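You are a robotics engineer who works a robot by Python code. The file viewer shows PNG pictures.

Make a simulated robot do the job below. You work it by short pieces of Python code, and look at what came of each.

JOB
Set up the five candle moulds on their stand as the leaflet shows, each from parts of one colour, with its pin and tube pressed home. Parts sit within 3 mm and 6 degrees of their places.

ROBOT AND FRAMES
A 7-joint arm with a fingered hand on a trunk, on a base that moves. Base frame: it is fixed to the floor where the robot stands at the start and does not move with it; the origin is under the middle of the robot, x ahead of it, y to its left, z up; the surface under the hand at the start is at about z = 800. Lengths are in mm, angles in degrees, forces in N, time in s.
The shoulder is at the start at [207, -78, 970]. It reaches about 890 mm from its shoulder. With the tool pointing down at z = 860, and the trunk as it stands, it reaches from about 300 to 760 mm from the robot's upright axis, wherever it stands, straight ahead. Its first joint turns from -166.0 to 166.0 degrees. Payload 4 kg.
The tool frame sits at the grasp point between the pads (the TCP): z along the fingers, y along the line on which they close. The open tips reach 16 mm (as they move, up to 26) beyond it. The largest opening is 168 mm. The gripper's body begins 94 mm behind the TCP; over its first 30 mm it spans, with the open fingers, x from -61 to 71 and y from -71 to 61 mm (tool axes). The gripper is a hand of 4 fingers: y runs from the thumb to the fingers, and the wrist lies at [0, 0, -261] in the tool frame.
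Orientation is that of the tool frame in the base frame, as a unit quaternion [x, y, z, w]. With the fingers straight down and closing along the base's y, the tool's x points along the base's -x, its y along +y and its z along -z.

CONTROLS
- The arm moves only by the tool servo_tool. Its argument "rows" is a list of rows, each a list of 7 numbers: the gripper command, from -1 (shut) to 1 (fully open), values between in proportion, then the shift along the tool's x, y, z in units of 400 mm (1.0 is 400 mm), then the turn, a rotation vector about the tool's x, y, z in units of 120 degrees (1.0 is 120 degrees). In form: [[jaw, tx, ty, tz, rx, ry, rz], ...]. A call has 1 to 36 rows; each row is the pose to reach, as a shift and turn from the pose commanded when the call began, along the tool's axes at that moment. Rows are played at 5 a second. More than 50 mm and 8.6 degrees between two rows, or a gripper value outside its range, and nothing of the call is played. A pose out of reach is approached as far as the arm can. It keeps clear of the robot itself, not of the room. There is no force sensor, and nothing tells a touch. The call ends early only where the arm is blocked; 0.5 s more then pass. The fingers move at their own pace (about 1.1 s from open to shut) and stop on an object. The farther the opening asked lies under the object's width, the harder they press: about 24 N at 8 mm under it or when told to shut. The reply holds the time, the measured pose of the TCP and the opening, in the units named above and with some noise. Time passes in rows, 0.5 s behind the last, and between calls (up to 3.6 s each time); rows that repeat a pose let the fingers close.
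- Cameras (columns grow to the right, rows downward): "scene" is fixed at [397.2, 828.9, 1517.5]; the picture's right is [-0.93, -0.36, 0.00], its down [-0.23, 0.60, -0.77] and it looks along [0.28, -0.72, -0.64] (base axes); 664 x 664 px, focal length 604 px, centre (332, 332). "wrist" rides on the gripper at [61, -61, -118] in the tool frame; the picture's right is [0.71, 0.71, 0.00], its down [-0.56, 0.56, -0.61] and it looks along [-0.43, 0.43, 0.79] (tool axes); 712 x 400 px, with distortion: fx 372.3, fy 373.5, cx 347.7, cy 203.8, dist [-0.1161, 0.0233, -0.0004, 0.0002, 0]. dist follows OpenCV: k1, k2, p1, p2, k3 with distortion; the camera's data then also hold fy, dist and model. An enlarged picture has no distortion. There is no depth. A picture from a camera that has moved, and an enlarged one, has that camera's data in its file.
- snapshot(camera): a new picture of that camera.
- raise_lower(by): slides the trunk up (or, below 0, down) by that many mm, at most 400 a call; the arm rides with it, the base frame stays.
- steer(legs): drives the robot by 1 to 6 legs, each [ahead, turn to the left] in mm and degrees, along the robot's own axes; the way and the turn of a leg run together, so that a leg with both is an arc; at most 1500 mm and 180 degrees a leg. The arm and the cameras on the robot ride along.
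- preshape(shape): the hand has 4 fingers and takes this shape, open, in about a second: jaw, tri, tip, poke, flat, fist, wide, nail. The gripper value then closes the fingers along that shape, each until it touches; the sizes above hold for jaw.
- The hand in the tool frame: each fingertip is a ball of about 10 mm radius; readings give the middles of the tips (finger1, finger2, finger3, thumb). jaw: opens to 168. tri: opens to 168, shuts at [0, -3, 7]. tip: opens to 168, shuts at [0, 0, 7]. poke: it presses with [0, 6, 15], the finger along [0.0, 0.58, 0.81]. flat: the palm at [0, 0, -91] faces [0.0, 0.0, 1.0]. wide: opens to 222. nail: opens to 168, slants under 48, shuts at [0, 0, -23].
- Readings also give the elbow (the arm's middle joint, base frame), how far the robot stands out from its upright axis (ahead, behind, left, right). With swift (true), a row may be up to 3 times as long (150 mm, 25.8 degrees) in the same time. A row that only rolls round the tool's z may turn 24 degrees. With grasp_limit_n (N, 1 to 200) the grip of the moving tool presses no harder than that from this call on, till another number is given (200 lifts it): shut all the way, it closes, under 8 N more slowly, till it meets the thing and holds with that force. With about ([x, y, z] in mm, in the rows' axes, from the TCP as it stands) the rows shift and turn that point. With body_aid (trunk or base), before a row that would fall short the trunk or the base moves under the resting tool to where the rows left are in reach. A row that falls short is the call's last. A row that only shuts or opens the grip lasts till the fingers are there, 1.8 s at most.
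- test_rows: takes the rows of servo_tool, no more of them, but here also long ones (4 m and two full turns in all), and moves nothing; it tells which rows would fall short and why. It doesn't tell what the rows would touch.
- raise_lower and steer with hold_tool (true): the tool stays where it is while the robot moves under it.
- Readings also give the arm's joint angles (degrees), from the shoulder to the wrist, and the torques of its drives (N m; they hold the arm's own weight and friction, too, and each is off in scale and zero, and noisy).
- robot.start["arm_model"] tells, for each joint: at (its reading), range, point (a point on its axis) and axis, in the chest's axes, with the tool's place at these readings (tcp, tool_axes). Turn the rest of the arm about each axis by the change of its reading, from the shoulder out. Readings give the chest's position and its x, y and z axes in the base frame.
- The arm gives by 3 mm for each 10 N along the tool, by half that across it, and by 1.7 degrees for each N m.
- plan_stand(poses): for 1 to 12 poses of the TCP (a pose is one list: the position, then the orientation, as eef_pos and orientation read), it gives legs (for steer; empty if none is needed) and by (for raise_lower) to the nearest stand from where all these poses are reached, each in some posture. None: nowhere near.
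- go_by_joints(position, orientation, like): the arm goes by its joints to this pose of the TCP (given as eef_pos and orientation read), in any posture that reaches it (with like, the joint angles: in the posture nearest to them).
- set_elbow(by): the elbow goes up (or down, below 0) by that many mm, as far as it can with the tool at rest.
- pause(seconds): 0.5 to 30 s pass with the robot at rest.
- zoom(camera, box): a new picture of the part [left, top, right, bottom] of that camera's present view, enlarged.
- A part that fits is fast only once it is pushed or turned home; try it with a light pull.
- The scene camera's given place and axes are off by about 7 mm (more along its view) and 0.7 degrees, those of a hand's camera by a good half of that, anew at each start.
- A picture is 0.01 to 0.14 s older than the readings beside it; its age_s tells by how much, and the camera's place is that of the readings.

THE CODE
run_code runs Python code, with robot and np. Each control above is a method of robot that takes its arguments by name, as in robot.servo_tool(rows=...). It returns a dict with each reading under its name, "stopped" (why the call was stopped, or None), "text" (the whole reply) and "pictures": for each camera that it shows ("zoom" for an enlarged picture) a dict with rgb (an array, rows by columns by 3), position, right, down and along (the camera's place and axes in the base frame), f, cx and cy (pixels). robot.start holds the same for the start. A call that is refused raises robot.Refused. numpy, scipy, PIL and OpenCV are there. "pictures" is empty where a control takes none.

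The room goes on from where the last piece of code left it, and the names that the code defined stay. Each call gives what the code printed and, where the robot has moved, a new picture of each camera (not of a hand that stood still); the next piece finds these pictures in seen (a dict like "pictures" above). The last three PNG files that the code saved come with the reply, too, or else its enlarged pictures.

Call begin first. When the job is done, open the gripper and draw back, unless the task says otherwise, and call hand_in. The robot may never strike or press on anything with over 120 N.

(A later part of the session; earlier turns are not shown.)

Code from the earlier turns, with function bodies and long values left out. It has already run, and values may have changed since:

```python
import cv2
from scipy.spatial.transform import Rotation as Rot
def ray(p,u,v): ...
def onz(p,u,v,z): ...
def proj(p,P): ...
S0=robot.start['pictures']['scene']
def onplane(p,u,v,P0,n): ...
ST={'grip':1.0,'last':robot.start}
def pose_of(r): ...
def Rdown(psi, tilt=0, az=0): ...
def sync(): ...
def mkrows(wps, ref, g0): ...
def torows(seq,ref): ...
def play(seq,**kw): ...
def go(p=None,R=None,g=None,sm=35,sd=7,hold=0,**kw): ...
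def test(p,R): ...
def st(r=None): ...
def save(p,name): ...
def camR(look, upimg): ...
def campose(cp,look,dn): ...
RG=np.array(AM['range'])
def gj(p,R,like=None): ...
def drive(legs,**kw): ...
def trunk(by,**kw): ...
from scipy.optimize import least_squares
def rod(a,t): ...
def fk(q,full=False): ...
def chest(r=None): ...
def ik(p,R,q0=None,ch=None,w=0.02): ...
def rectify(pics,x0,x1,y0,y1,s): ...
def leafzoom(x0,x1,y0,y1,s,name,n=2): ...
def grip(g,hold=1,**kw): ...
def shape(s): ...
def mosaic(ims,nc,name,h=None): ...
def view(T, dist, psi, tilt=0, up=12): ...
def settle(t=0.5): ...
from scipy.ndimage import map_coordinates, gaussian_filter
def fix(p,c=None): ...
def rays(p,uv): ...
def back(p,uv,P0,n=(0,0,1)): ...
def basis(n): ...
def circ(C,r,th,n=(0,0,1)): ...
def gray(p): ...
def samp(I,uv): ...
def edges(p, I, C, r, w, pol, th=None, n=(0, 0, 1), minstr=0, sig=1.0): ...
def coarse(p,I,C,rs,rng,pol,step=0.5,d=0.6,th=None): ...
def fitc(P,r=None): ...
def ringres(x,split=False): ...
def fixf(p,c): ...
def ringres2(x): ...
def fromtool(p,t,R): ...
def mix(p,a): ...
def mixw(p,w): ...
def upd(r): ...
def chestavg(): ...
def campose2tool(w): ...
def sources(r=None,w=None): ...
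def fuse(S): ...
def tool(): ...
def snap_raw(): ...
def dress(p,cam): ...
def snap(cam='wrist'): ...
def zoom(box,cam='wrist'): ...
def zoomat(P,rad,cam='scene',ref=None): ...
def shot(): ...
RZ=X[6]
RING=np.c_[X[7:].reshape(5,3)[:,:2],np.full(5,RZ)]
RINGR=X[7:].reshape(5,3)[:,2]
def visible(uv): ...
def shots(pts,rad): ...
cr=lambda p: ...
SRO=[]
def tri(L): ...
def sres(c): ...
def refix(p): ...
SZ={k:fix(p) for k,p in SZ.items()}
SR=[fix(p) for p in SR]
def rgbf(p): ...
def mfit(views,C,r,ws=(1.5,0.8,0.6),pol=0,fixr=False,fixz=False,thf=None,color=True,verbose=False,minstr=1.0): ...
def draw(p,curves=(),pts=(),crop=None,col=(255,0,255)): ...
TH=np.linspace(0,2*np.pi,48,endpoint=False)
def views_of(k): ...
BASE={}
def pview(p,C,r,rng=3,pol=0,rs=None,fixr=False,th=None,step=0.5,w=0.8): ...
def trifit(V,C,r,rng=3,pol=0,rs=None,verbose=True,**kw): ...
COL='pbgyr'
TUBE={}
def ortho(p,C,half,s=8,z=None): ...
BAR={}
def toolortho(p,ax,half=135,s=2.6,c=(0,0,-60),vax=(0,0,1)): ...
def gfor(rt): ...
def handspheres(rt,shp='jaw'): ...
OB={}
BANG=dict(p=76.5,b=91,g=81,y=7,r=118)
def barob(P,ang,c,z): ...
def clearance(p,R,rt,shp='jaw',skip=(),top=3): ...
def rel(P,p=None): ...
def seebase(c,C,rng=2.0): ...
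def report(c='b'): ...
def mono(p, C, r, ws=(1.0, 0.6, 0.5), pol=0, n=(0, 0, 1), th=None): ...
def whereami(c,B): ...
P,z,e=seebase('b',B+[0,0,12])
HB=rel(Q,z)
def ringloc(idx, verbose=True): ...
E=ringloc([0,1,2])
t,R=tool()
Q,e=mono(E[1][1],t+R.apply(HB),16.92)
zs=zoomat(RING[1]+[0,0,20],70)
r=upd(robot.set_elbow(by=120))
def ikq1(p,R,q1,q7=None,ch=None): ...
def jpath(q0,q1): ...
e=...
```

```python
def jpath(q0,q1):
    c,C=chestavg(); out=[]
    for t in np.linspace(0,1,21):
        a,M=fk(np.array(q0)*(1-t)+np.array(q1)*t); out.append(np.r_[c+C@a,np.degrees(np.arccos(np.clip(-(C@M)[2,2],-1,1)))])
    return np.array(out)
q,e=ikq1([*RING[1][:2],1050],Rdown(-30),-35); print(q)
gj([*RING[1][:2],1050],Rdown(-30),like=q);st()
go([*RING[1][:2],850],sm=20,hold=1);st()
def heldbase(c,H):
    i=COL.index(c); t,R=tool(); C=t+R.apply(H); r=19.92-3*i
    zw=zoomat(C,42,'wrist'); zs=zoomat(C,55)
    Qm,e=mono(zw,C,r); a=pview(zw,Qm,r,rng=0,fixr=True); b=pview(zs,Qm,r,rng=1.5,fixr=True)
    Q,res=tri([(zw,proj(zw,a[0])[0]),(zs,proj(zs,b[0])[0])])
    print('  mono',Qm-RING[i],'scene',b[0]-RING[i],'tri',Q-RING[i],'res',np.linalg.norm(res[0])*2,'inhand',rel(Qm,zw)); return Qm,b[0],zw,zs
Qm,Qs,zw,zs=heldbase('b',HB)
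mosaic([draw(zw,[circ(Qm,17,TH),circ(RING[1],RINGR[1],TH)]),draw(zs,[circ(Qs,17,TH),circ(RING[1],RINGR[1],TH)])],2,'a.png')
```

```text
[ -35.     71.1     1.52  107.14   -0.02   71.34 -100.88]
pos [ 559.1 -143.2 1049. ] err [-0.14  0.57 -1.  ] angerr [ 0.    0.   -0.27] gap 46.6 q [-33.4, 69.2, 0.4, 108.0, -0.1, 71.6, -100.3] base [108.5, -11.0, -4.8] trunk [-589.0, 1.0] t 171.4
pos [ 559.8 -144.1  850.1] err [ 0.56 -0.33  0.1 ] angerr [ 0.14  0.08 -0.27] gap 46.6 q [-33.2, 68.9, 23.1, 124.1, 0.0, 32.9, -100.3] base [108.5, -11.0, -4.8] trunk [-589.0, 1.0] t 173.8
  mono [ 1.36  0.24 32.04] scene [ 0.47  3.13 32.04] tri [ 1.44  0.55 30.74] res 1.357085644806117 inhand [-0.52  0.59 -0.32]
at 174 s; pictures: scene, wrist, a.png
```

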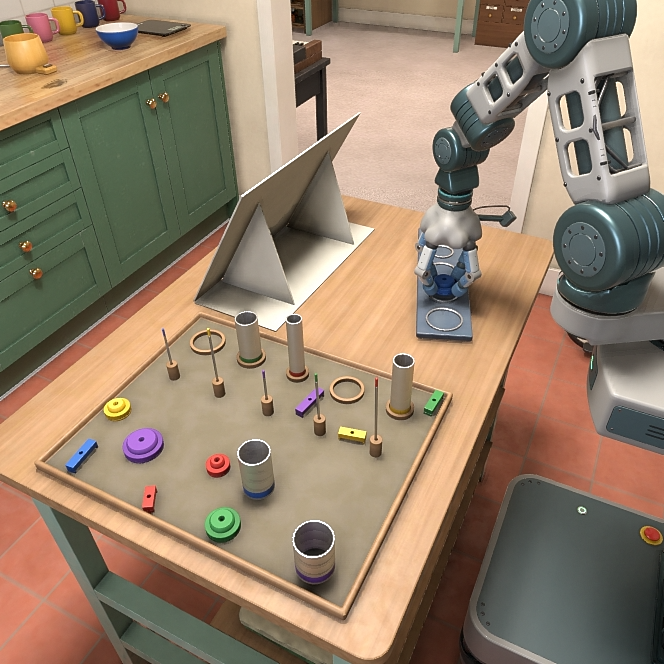

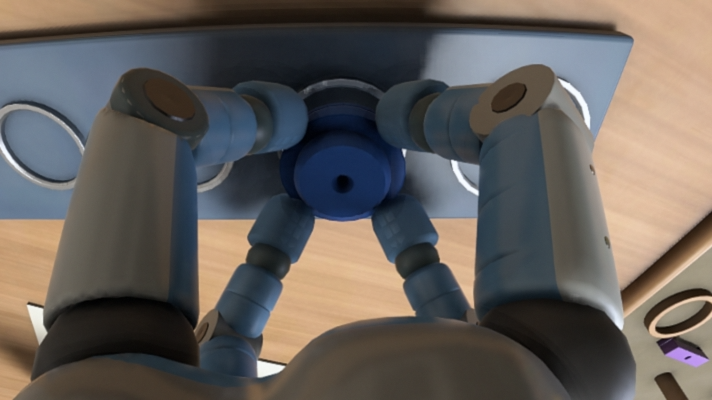

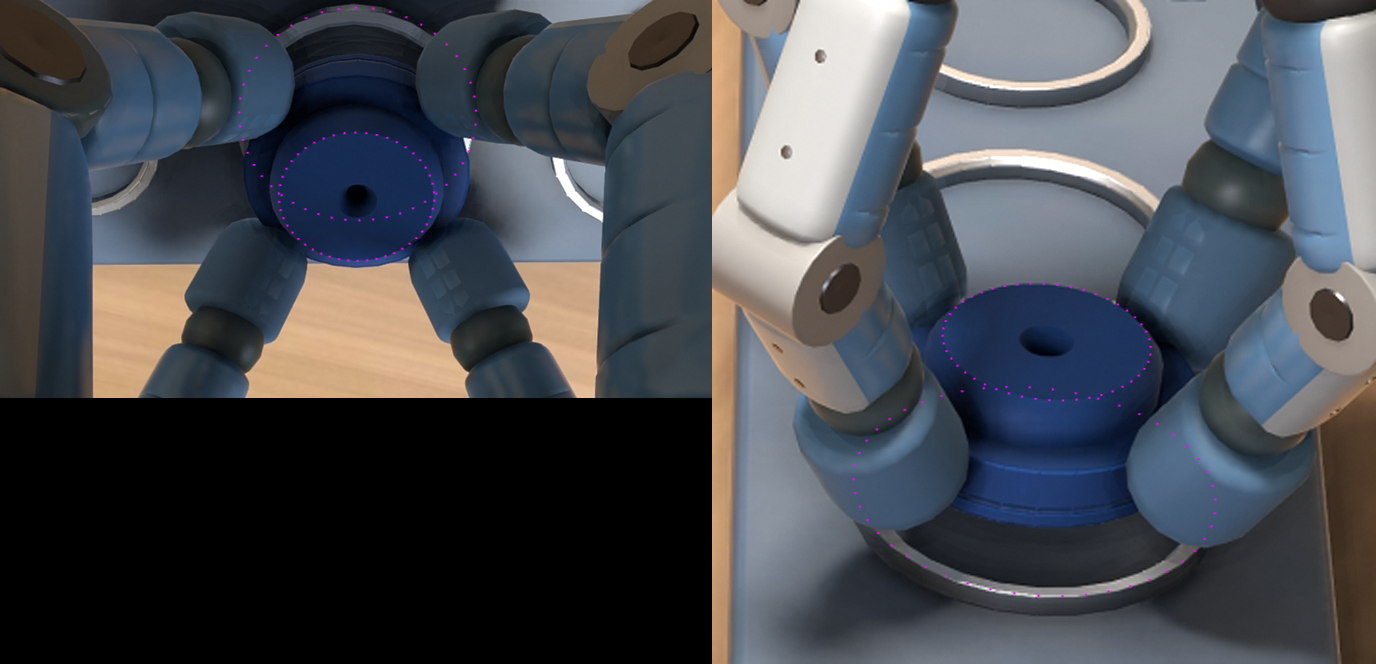

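```python
def lat(p,P):
    d=np.array(P)[:2]-p['position'][:2]; d/=np.linalg.norm(d); return np.array([-d[1],d[0]])
def offs(pairs):
    # pairs: (picture, held point, target point); sideways offsets only
    A=np.array([lat(p,T) for p,H,T in pairs]); b=np.array([lat(p,T)@(np.array(H)-T)[:2] for p,H,T in pairs]); return np.linalg.lstsq(A,b,rcond=None)[0]
RS=[np.r_[fitc(back(SR[i],SRO[i],[0,0,RZ]),RINGR[i])[0][:2],RZ] for i in range(5)]
def basealign(c,H,idx=None):
    i=COL.index(c); Qm,Qs,zw,zs=heldbase(c,H)
    E=ringloc(idx or [j for j in (i-1,i,i+1) if 0<=j<5]); good=[(C-RING[j],n) for j,z,C,e,n in E if e<0.15 and n>20]
    dl=np.median([g[0] for g in good],axis=0) if good else np.zeros(3)
    d=offs([(zw,Qm,RING[i]+dl),(zs,Qs,RS[i])]); print('offset',d); return d,zw,zs
d,zw,zs=basealign('b',HB)
go(ST['cmd'][0]-np.r_[d,8],sm=5,hold=2)
d,zw,zs=basealign('b',HB); st(); print(ST['last']['joint torques'])
mosaic([zw,zs],2,'a.png')
```

```text
mono [ 1.34  0.23 32.08] scene [ 0.47  3.18 32.08] tri [ 1.45  0.54 30.73] res 1.3601297086766355 inhand [-0.51  0.57 -0.35]
  ring 0 [0.99 0.59 0.  ] 0.13 31
  ring 1 [ 0.77 -0.37  0.  ] 0.09 41
  ring 2 [32.73 42.94  0.  ] 1.5 22
offset [1.07 0.26]
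  mono [-0.11 -0.21 23.66] scene [-0.36  1.53 23.66] tri [ 0.13 -0.02 22.79] res 0.5982089245513975 inhand [-0.51  0.57 -0.34]
  ring 0 [0.36 0.09 0.  ] 0.09 40
  ring 1 [ 0.37 -0.79  0.  ] 0.1 39
  ring 2 [ 0.49 -0.51  0.  ] 0.05 26
offset [-0.05  0.39]
pos [ 558.2 -144.   841.8] err [ 0.03  0.03 -0.2 ] angerr [ 0.14  0.08 -0.27] gap 46.6 q [-33.1, 69.0, 24.4, 124.4, 0.0, 31.3, -100.4] base [108.5, -11.0, -4.8] trunk [-589.0, 1.0] t 174.8
[-0.85, 0.32, -11.24, -3.1, 0.1, -0.03, -0.04]
at 175 s; pictures: scene, wrist, a.png
```

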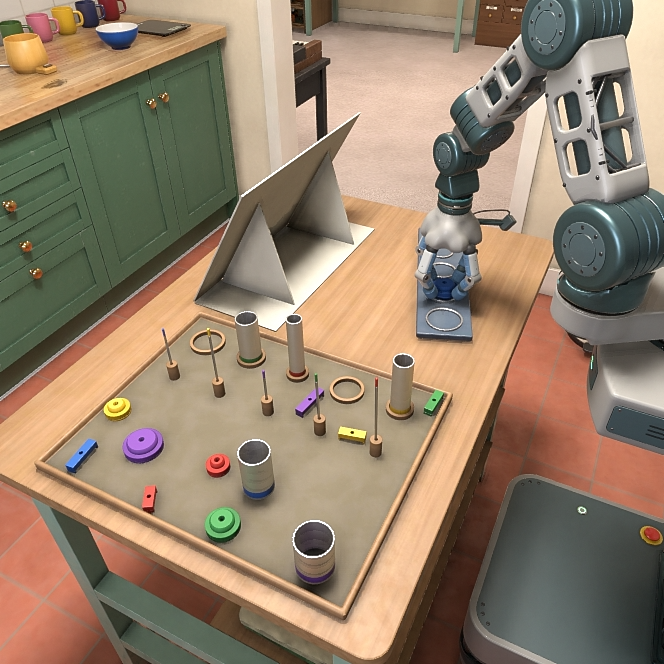

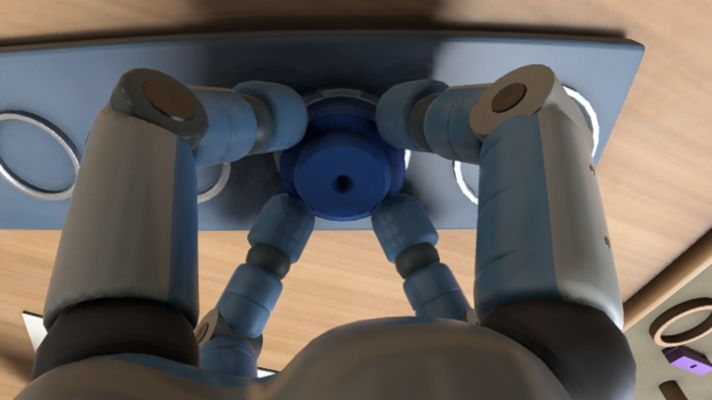

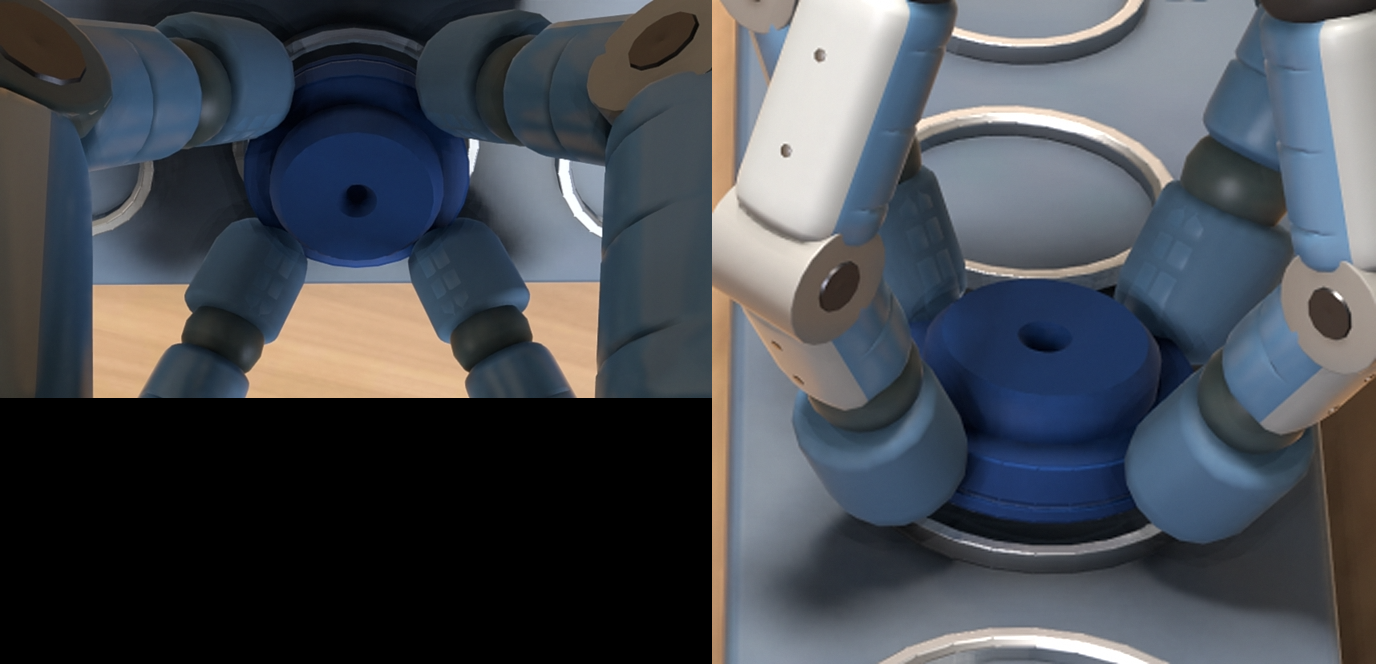

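```python
def zscene(zs,P,xy):
    # height at which the scene ray through P passes over xy
    d=np.array(P)-zs['position']; t=(np.array(xy)[:2]-zs['position'][:2])@d[:2]/(d[:2]@d[:2]); return zs['position'][2]+t*d[2]
def tq(): return np.array(ST['last']['joint torques'])
go(ST['cmd'][0]-np.r_[d*0.7,0])
for k in range(5):
    go(ST['cmd'][0]-[0,0,2],hold=1); t,R=tool(); C=t+R.apply(HB)-[0,0,1]; zs=zoomat(C,55); b=pview(zs,C,16.92,rng=2,fixr=True)
    print(ST['cmd'][0][2],round(t[2],2),'top',round(zscene(zs,b[0],RS[1])-RZ,2),'lat',round(lat(zs,RS[1])@(b[0]-RS[1])[:2],2),tq())
    if tq()[2]>-9: break
save(zs,'a.png')
```

```text
840.0 841.29 top 20.76 lat 0.37 [ -0.41   0.5  -11.63  -3.03   0.09  -0.05  -0.04]
838.0 838.65 top 18.69 lat -0.44 [ -0.87   0.29 -11.49  -3.26   0.11   0.01  -0.02]
836.0 836.96 top 16.74 lat 0.29 [ -0.4    0.51 -11.47  -2.91   0.08  -0.01  -0.04]
834.0 836.14 top 15.62 lat 0.23 [ -0.38   0.26 -10.6   -2.73   0.11  -0.07  -0.03]
832.0 835.7 top 15.58 lat 0.21 [ -0.27   0.3  -10.27  -2.46   0.1    0.    -0.04]
at 178 s; pictures: scene, wrist, a.png
```

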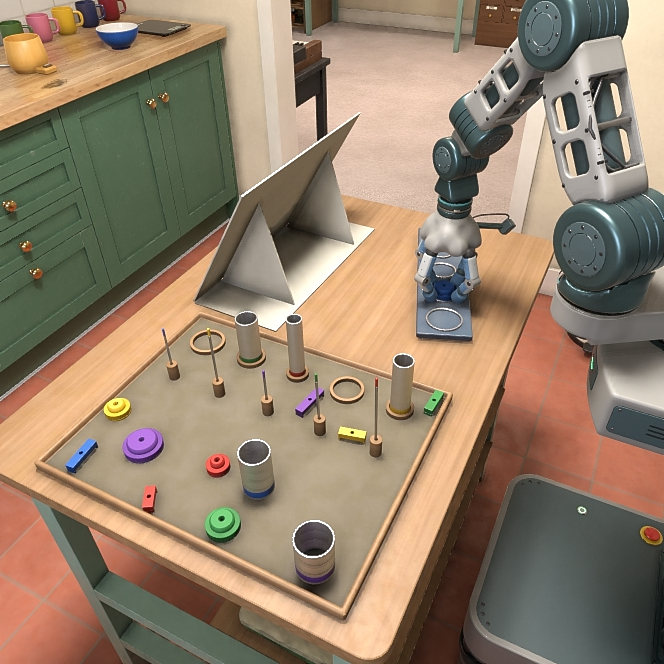

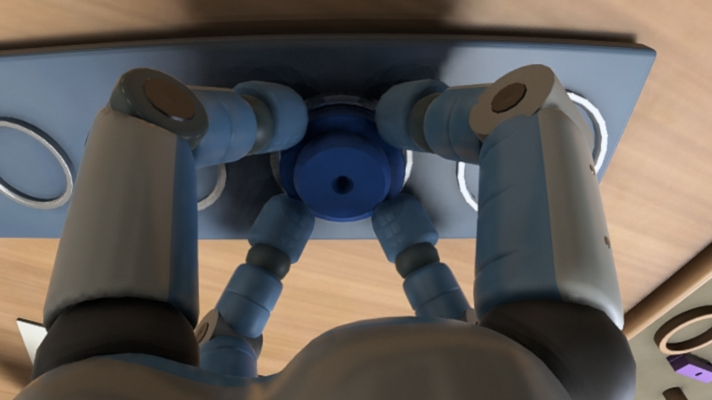

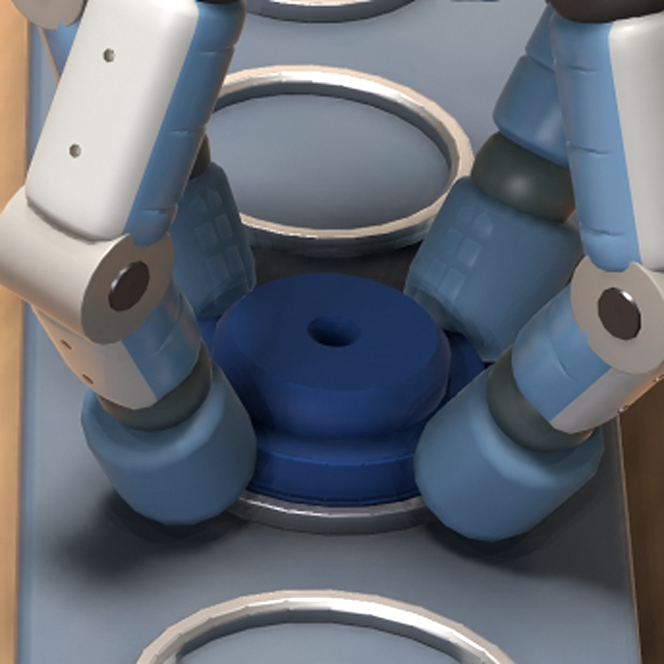

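```python
go(ST['cmd'][0]+[0,0,2.5]); grip(gfor(41),2); print(ST['last']['fingertips'])
go(ST['cmd'][0]+[0,0,70],sm=12,hold=1); st()
def checkbase(c):
    i=COL.index(c); C=RING[i]+[0,0,15]; r=19.92-3*i
    zw=zoomat(C,42,'wrist'); zs=zoomat(C,55); a=pview(zw,C,r,rng=2.5,fixr=True); b=pview(zs,C,r,rng=2.5,fixr=True)
    Q,res=tri([(zw,proj(zw,a[0])[0]),(zs,proj(zs,b[0])[0])]); print(c,'top-ring',Q-RING[i],np.linalg.norm(res[0])*2,'scene z',zscene(zs,b[0],RS[i])-RZ)
    return draw(zw,[circ(a[0],r,TH)]),draw(zs,[circ(b[0],r,TH)])
mosaic(checkbase('b'),2,'a.png')
OB['base_b']=[(*RING[1][:2],26,827),(*RING[1][:2],20,835)]
```

```text
[[40.8, 0.0, 5.8], [0.3, 40.4, 7.0], [-41.9, 0.1, 6.7], [0.7, -41.0, 6.6]]
pos [ 558.3 -144.1  905.6] err [0.09 0.21 1.1 ] angerr [ 0.    0.   -0.13] gap 63.2 q [-32.4, 68.3, 13.6, 123.5, 0.0, 42.8, -100.4] base [108.5, -11.0, -4.8] trunk [-589.0, 1.0] t 181.3
b top-ring [-1.11 -2.49 13.53] 2.3208503226954713 scene z 15.687962086763491
at 181 s; pictures: scene, wrist, a.png
```

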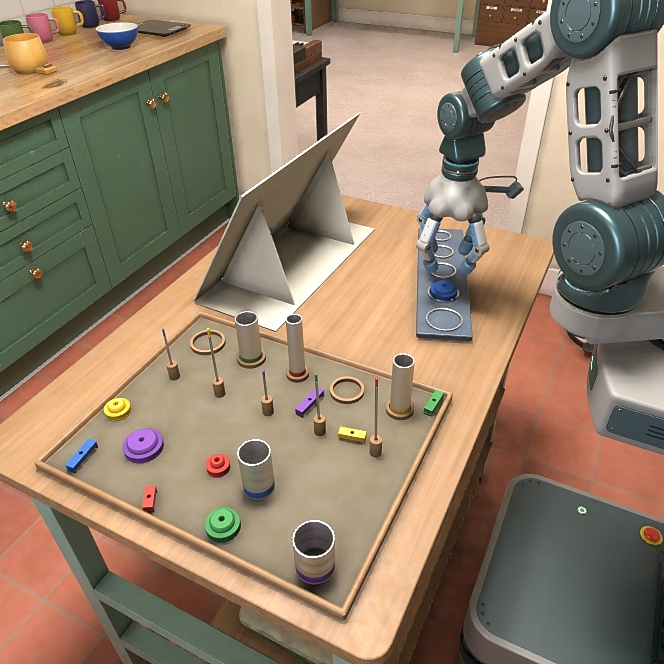

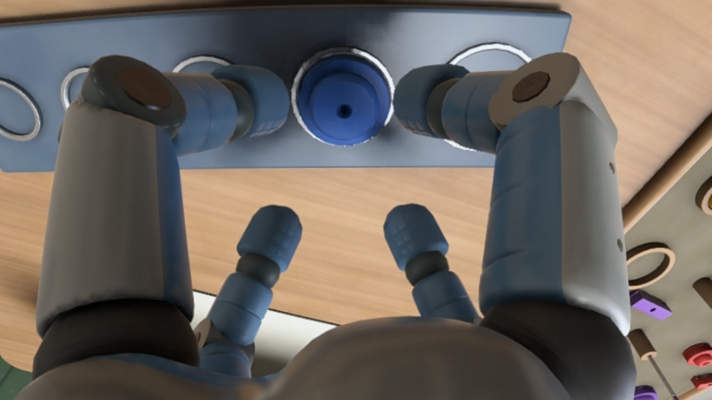

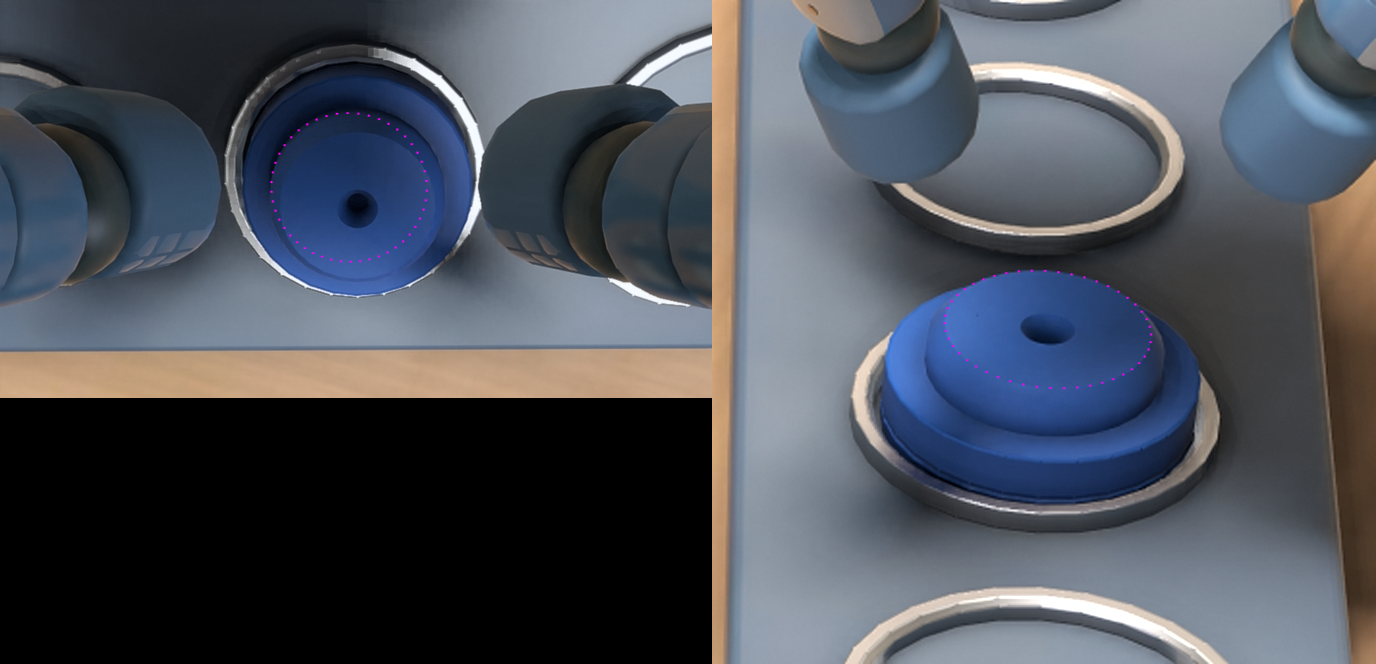

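```python
def logim(p): return np.log(np.asarray(p['rgb'],float)+12)*60
def multifit(p,C,circs,rng=2.5,step=0.4,free=False):
    # circs: (r,dz); fits the shared centre in the plane z=C[2] (or in 3D)
    C=np.array(C,float); I=logim(p); Is=np.stack([gaussian_filter(I[...,k],1.2) for k in range(3)],-1)
    if rng>0:
        g=np.arange(-rng,rng+.01,step); D=np.array([[x,y,0] for x in g for y in g]); S=np.zeros(len(D))
        for r,dz in circs:
            a=proj(p,(circ(C+[0,0,dz],r+0.35,TH)[None]+D[:,None]).reshape(-1,3)); b=proj(p,(circ(C+[0,0,dz],r-0.35,TH)[None]+D[:,None]).reshape(-1,3))
            v=np.sqrt(sum((samp(Is[...,k],a)-samp(Is[...,k],b))**2 for k in range(3))).reshape(len(D),-1); S+=np.sqrt(np.clip(np.nan_to_num(v),0,25)).mean(1)
        C=C+D[S.argmax()]
    for w in (0.7,0.5):
        E=[edges(p,I,C+[0,0,dz],r,w,0,minstr=0.6)[0] for r,dz in circs]
        def f(x):
            z=x[2] if free else C[2]
            return np.concatenate([np.linalg.norm(back(p,uv,[0,0,z+dz])[:,:2]-x[:2],axis=1)-r for (r,dz),uv in zip(circs,E) if len(uv)]+[[1e-3*(x[2]-C[2])]])
        s=least_squares(f,C,loss='cauchy',f_scale=0.12); C=s.x if free else np.r_[s.x[:2],C[2]]
    return C,float(np.median(np.abs(s.fun)))
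def bcircs(c): i=COL.index(c); return [(4.4,0),(19.95-3*i,0),(28.85-3*i,-8)]
def locate(C,circs,rng=2.5,rad=42):
    zw=zoomat(C,rad,'wrist'); zs=zoomat(C,55); a,ea=multifit(zw,C,circs,rng); b,eb=multifit(zs,C,circs,rng)
    Q,res=tri([(zw,proj(zw,a)[0]),(zs,proj(zs,b)[0])]); return dict(Q=Q,res=np.linalg.norm(res[0])*2,a=a,b=b,ea=ea,eb=eb,zw=zw,zs=zs,circs=circs)
def show(L,name='a.png'):
    mosaic([draw(L['zw'],[circ(L['a']+[0,0,dz],r,TH) for r,dz in L['circs']]),draw(L['zs'],[circ(L['b']+[0,0,dz],r,TH) for r,dz in L['circs']])],2,name,h=450)
def checkbase(c):
    i=COL.index(c); L=locate(RING[i]+[0,0,15.8],bcircs(c)); print(c,'top-ring',L['Q']-RING[i],round(L['res'],2),'scene',L['b']-RS[i],'wrist',L['a']-RING[i]); show(L); return L
L=checkbase('b')
def sideview(p,P,ax,half=(25,16),s=14,zc=815):
    # vertical plane through P along ax
    gx=np.arange(-half[0],half[0],1/s); gz=np.arange(zc+half[1],zc-half[1],-1/s); X,Z=np.meshgrid(gx,gz)
    Pw=np.stack([P[0]+X*ax[0],P[1]+X*ax[1],Z],-1); uv=proj(p,Pw.reshape(-1,3)).reshape(X.shape+(2,)).astype(np.float32)
    im=cv2.remap(np.asarray(p['rgb']),uv[...,0],uv[...,1],cv2.INTER_CUBIC)
    for z in range(int(zc-half[1])+1,int(zc+half[1])):
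        v=int(round((zc+half[1]-z)*s)); c0=im.shape[1]//2
        cv2.line(im,(c0-(12 if z%5==0 else 4),v),(c0+(12 if z%5==0 else 4),v),(255,255,255),1)
        if z%5==0: cv2.putText(im,str(z),(c0+15,v+4),0,0.45,(255,255,255),1)
    return im
def near(p,C,r):
    l=lat(p,C); return np.array(C)[:2]+r*np.array([-l[1],l[0]]),-l
ims=[sideview(SZ['base_b'],*near(SZ['base_b'],BASE['b'],26)),sideview(SR[0],*near(SR[0],RS[0],33.1))]
a=np.radians(BANG['y']); ims.append(sideview(SZ['bar_y'],BAR['y'][:2]+7*np.array([-np.sin(a),np.cos(a)]),[-np.cos(a),-np.sin(a)]))
ims.append(sideview(SZ['tube_p'],*near(SZ['tube_p'],TUBE['p'][0],24.5)))
mosaic(ims,2,'b.png')
```

```text
b top-ring [-0.22  0.15 16.03] 0.66 scene [-0.4   0.12 15.8 ] wrist [ 0.24  0.15 15.8 ]
at 181 s; pictures: a.png, b.png
```

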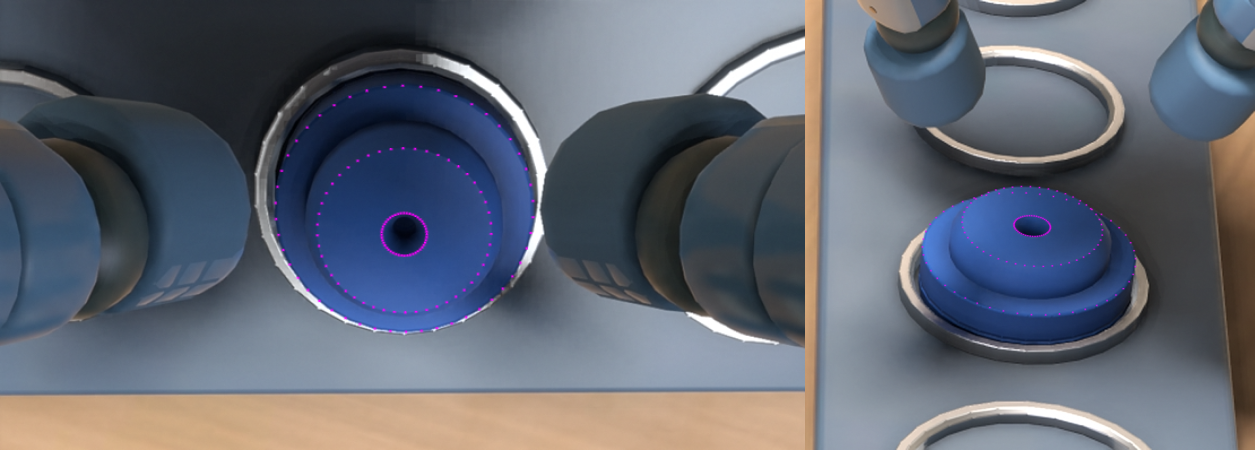

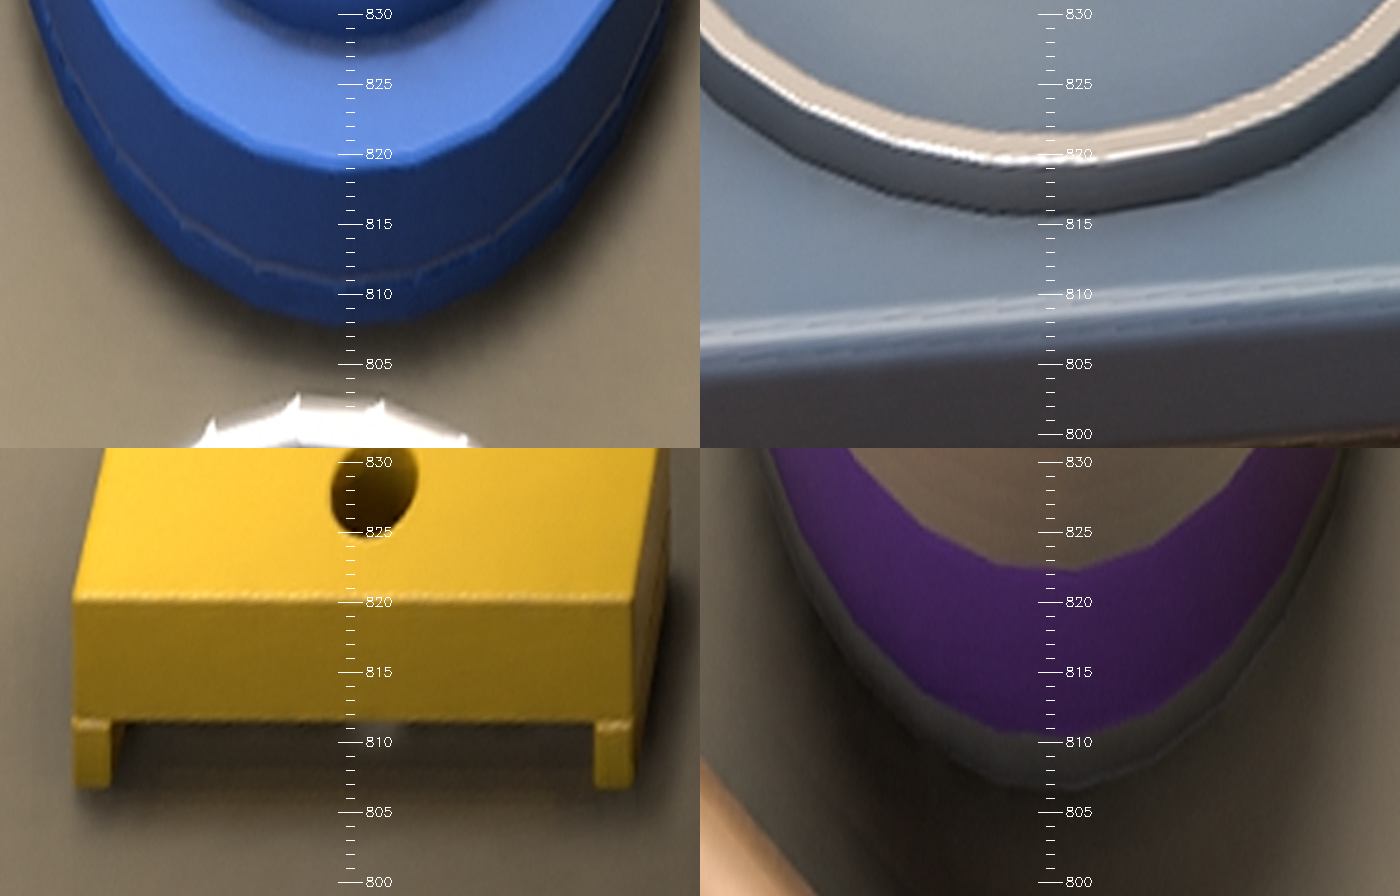

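```python
ZF=807.0
def margin(q): return float(np.min(np.minimum(q-RG[:,0],RG[:,1]-q)))
def posture(p,R,also=(),pref=None,cand=range(-100,101,10)):
    best=None
    for q1 in cand:
        sc=0;qs=[]
        for pp,RR in [(p,R)]+list(also):
            q,e=ikq1(pp,RR,q1); qs.append(q)
            sc+=1000*(e>0.3)+e+max(0,45-q[3])*1.5+max(0,q[3]-118)+abs(q[4])*0.3+max(0,15-margin(q))*3+max(0,30-q[5])
            if sc>1000: break
        sc+=0.12*abs(q1-(ST['last']['joint angles'][0] if pref is None else pref))+0.05*abs(qs[0][1])
        if best is None or sc<best[0]: best=(sc,qs)
    return best
def transit(p,R,also=(),pref=None,rt=45,shp='jaw',hang=0,zmin=985,cand=range(-100,101,10)):
    sc,qs=posture(p,R,also,pref,cand); q=qs[0]; q0=np.array(ST['last']['joint angles']); P=jpath(q0,q); c,C=chestavg()
    cl=min(clearance(c+C@fk(q0+(q-q0)*t)[0],Rot.from_matrix(C@fk(q0+(q-q0)*t)[1]),rt,shp,top=1)[0] for t in np.linspace(0,1,21))
    print('posture',[x.round() for x in qs],round(sc),'path',P.min(0),P.max(0),cl)
    if sc>1000 or cl[0]<25 or P[:,2].min()-hang<zmin: raise Exception('transit not safe')
    return gj(p,R,like=q)
go(ST['cmd'][0]*[1,1,0]+[0,0,1080]); grip(1)
transit([400,380,1120],Rdown(-225,10,180),rt=94);st()
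```

```text
posture [array([-100.,   47.,   17.,   75.,   55.,   99.,  128.])] 27 path [ 400.   -143.92 1081.66    0.09] [ 587.86  380.   1120.     10.  ] (130.8, 'pin_r')
pos [ 400.3  380.5 1119.4] err [ 0.3  0.5 -0.6] angerr [ 0.03  0.29 -0.1 ] gap 167.9 q [-97.9, 44.6, 15.9, 75.7, 56.4, 99.2, 127.0] base [108.5, -11.0, -4.8] trunk [-589.0, 1.0] t 188.4
at 188 s; pictures: scene, wrist
```

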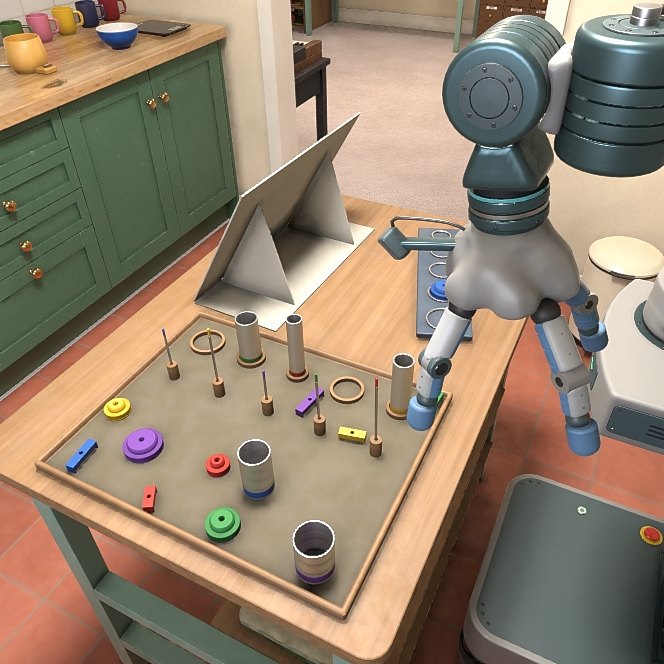

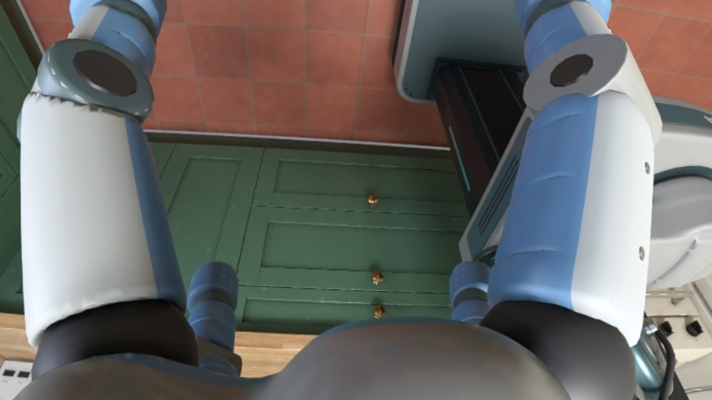

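```python
Wa=snap(); print(back(Wa,[(150,131),(300,139),(445,149)],[0,0,0]))
go([400,180,1120],Rdown(-225,10,180));st(); Wb=snap()
go([330,380,1000],Rdown(-225,10,180)) if False else None
```

```text
[[-400.43 1199.78    0.  ]
 [-455.63  574.8     0.  ]
 [-510.19  -37.3     0.  ]]
pos [ 400.6  180.2 1121. ] err [0.6 0.2 1. ] angerr [ 0.16 -0.01 -0.11] gap 167.9 q [-88.4, 66.7, -11.3, 107.2, 39.5, 94.7, 112.2] base [108.5, -11.0, -4.8] trunk [-589.0, 1.0] t 190.1
at 190 s; pictures: scene, wrist
```

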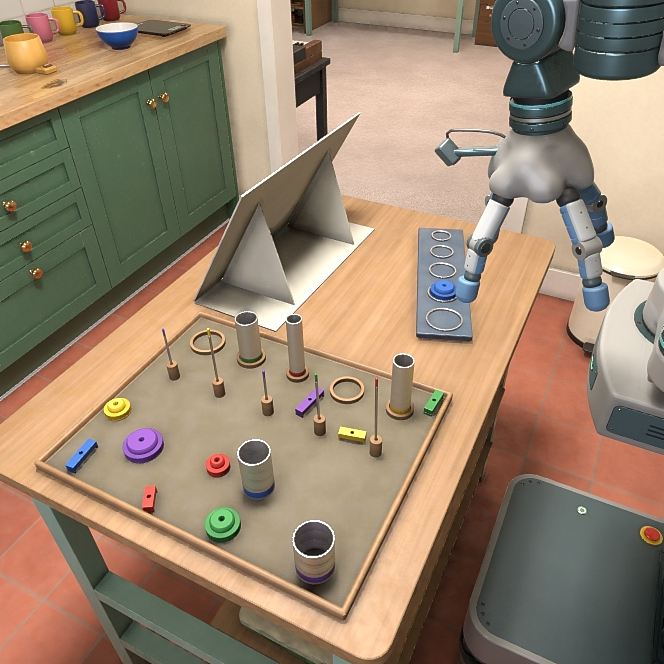

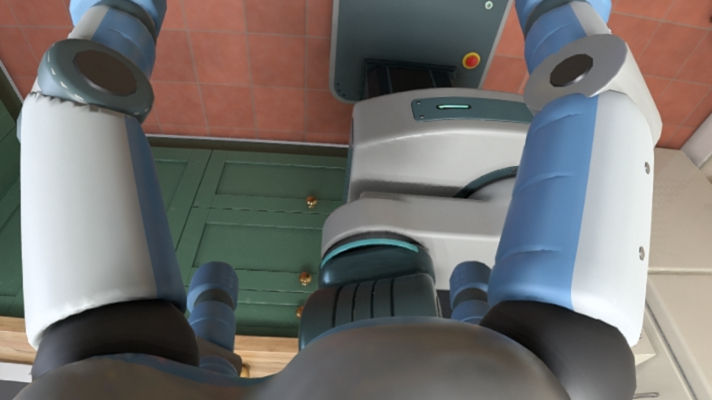

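```python
print(tri([(Wa,(373,199)),(Wb,(311,201))]),tri([(Wa,(377,277)),(Wb,(305,278))]))
print(back(Wb,[(150,135),(340,146),(665,148),(682,150),(708,120)],[0,0,0]))
print(back(Wb,[(250,336),(652,345)],[0,0,900]))
```

```text
(array([-377.28,  296.98,  412.41]), array([[-0.77, -0.01,  0.84],
       [ 0.77,  0.01, -0.84]])) (array([-396.6 ,  297.84,  686.58]), array([[ 0.09, -0.  , -0.14],
       [-0.09,  0.  ,  0.14]]))
[[ -416.09  1008.2      0.  ]
 [ -487.53   210.64     0.  ]
 [ -477.39 -1263.48     0.  ]
 [ -486.59 -1360.65     0.  ]
 [ -318.85 -1373.58     0.  ]]
[[-289.36  395.69  900.  ]
 [-415.77 -629.2   900.  ]]
at 190 s; pictures: none, as the robot has not moved
```

```python
transit([520,-45,1090],Rdown(-50),pref=-30,rt=94);st()
drive([[-95,0]]); 
drive([[0,45]]); print(ST['last']['stands out'])
```

```text
posture [array([-40.,  66., -16., 117.,  -0.,  79., -70.])] 4 path [ 401.16  -45.   1090.      0.  ] [ 520.    179.92 1121.91    9.98] (165.6, 'pin_r')
pos [ 519.8  -44.4 1089.9] err [-0.2  0.6 -0.1] angerr [-0.15 -0.06  0.05] gap 167.9 q [-40.5, 66.1, -16.2, 116.6, 0.3, 79.4, -70.9] base [108.5, -11.0, -4.8] trunk [-589.0, 1.0] t 193.7
drive None [13.7, -2.5, -4.9] [12.0, -2.0, 1104.6] -4.697976476493478
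drive None [6.7, -2.9, 40.3] [13.7, -1.6, 1105.0] 40.396840845029594
[493.0, 261.0, 267.0, 267.0]
at 197 s; pictures: scene, wrist
```

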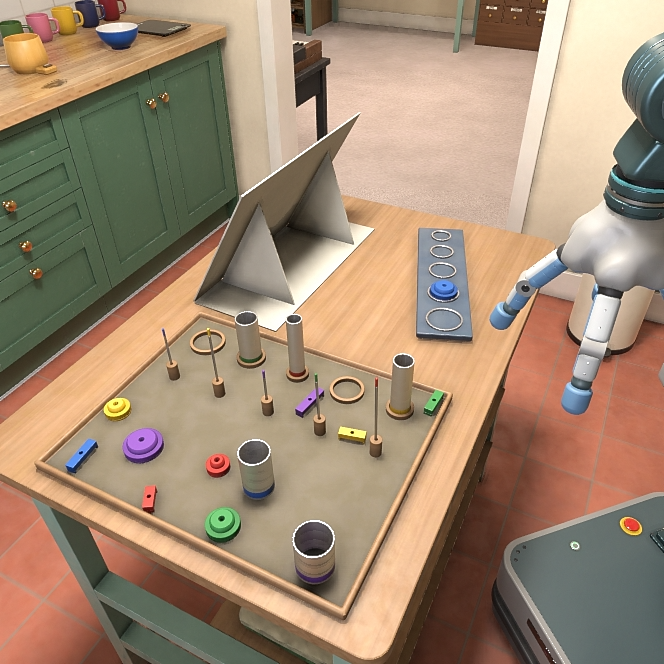

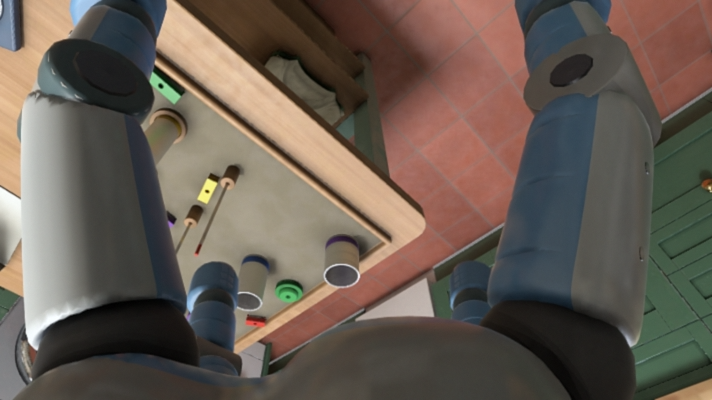

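```python
Za=zoom([250,0,480,240])
drive([[0,44.6]]); drive([[322,0]]); drive([[0,-60]]); Wb=snap()
drive([[0,-30]]); st(); Wc=snap()
save(Za,'a.png'); save(Wb,'b.png')
```

```text
drive None [18.4, -3.1, 85.2] [13.6, -1.6, 1105.0] 85.28489226805374
drive None [42.2, 326.1, 85.4] [41.5, 327.9, 1104.7] 85.31391294141356
drive None [43.2, 328.2, 25.6] [40.9, 326.0, 1105.3] 25.545132069801433
drive None [38.8, 326.0, -4.4] [41.0, 326.0, 1105.3] -4.392992870574284
pos [ 451.7  292.9 1088.8] err [0. 0. 0.] angerr [0. 0. 0.] gap 167.9 q [-40.4, 65.9, -16.1, 116.7, 0.5, 79.3, -70.7] base [38.8, 326.0, -4.4] trunk [-589.0, 1.0] t 206.7
at 207 s; pictures: scene, wrist, a.png, b.png
```

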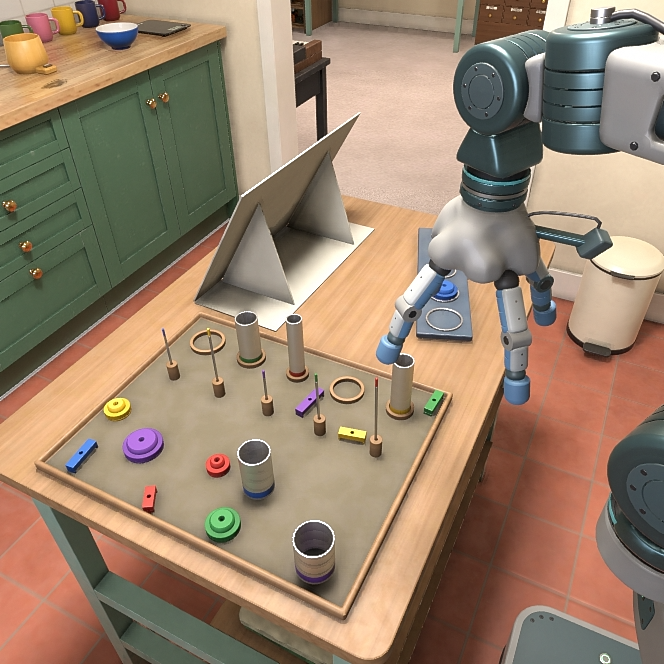

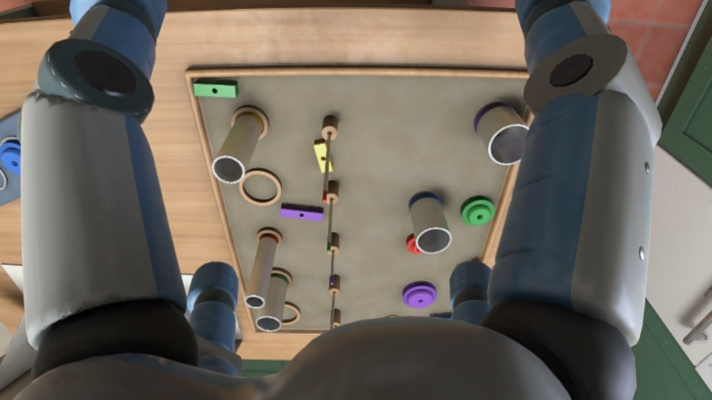

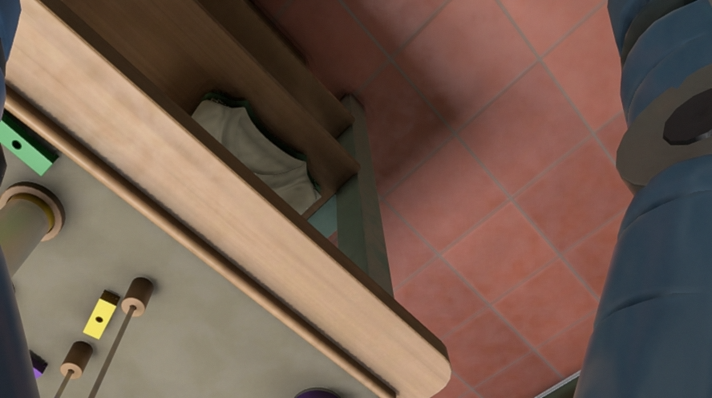

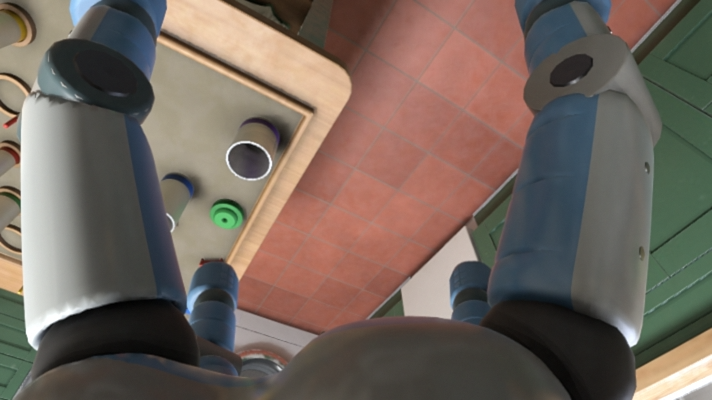

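```python
F=back(Za,[(352,93),(342,102),(364,111)],[0,0,0]); print(F, 'inset',F[:,0]-(412+0.088*F[:,1]))
print('edge',back(Za,[(60,40),(400,320)],[0,0,804]),back(Wc,[(200,9),(480,10)],[0,0,804]))
for z in (700,760): print(z,back(Za,[(393,295)],[0,0,z]))
F=back(fix(S0),[(486,479)],[0,0,0]); print(F,F[:,0]-(412+0.088*F[:,1]))
print(ST['last']['text'])
```

```text
[[482.67 463.51   0.  ]
 [508.09 459.66   0.  ]
 [492.99 504.58   0.  ]] inset [29.88 55.64 36.59]
edge [[430.73 136.39 804.  ]
 [449.02 450.19 804.  ]] [[421.63 147.39 804.  ]
 [447.19 430.86 804.  ]]
700 [[478.22 483.11 700.  ]]
760 [[453.02 451.32 760.  ]]
[[ 403.06 -391.97    0.  ]] [25.55]
time: 206.7
eef_pos: [451.7, 292.9, 1088.8]
orientation: [0.42, 0.908, -0.001, 0.001]
finger_gap: 167.9
shape: jaw
fingertips: [[94.0, 0.3, 7.6], [-0.3, 93.9, 6.7], [-93.6, -0.1, 7.3], [0.6, -93.6, 6.7]]
joint angles: [-40.4, 65.9, -16.1, 116.7, 0.5, 79.3, -70.7]
joint torques: [-0.85, 0.29, -4.79, -4.82, 0.14, 0.04, -0.07]
elbow: [201.7, 437.6, 1368.1]
trunk travel left (down, up): [-589.0, 1.0]
robot x, y, heading: [38.8, 326.0, -4.4]
stands out: [494.0, 259.0, 267.0, 267.0]
chest position: [41.0, 326.0, 1105.3]
chest axes: [[0.9971, -0.0766, -0.0001], [0.0766, 0.9971, 0.0], [0.0001, 0.0, 1.0]]
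at 207 s; pictures: none, as the robot has not moved
```

```python
drive([[137,-0.6]]); st()
for c,psi in (('p',-10),('p',-55),('p',-100)):
    print(c,psi,posture([*BASE[c][:2],1020],Rdown(psi),[([*BASE[c][:2],826],Rdown(psi))]))
for i in range(5):
    print(i,posture([*RING[i][:2],1020],Rdown(-30),[([*RING[i][:2],835],Rdown(-30))]))
```

```text
drive None [178.7, 314.0, -5.1] [178.4, 313.8, 1104.6] -4.996791854740622
pos [ 588.7  277.9 1089.6] err [0. 0. 0.] angerr [0. 0. 0.] gap 167.9 q [-40.4, 65.9, -16.1, 116.7, 0.5, 79.3, -70.7] base [178.7, 314.0, -5.1] trunk [-589.0, 1.0] t 208.4
p -10 (np.float64(2.5096688199293027), [array([-30.  ,  24.75,  43.04,  52.37,  -0.07,  84.6 , -79.67]), array([-30.  ,  24.74,  56.24,  68.55,  -0.01,  55.22, -79.73])])
p -55 (np.float64(2.509668819929547), [array([-30.  ,  24.75,  43.04,  52.37,  -0.07,  84.6 , -34.67]), array([-30.  ,  24.74,  56.24,  68.55,  -0.01,  55.22, -34.73])])
p -100 (np.float64(2.509668819929656), [array([-30.  ,  24.75,  43.04,  52.37,  -0.07,  84.6 ,  10.33]), array([-30.  ,  24.74,  56.24,  68.55,  -0.01,  55.22,  10.27])])
0 (np.float64(5.361480559990295), [array([ -40.  ,  105.64,   43.24,   52.03,    0.09,   84.75, -130.71]), array([ -40.  ,  105.65,   55.27,   68.41,    0.02,   56.33, -130.65])])
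1 (np.float64(7.504676940158142), [array([ -10.  ,   76.54,   42.45,   53.38,    0.08,   84.19, -131.61]), array([ -10.  ,   76.55,   54.74,   69.42,    0.02,   55.85, -131.56])])
2 (np.float64(9.3978546505104), [array([  20.  ,   42.38,   43.68,   51.28,    0.09,   85.06, -127.45]), array([  20.  ,   42.39,   55.57,   67.84,    0.02,   56.6 , -127.39])])
3 (np.float64(1066.260176815207), [array([  50.  ,    5.2 ,   63.74,   14.97,   -0.03,  100.41, -120.17])])
4 (np.float64(1103.9544041959543), [array([  50.  ,    6.86,   64.86,   14.97,   -0.01,   90.76, -121.84])])
at 208 s; pictures: scene, wrist
```

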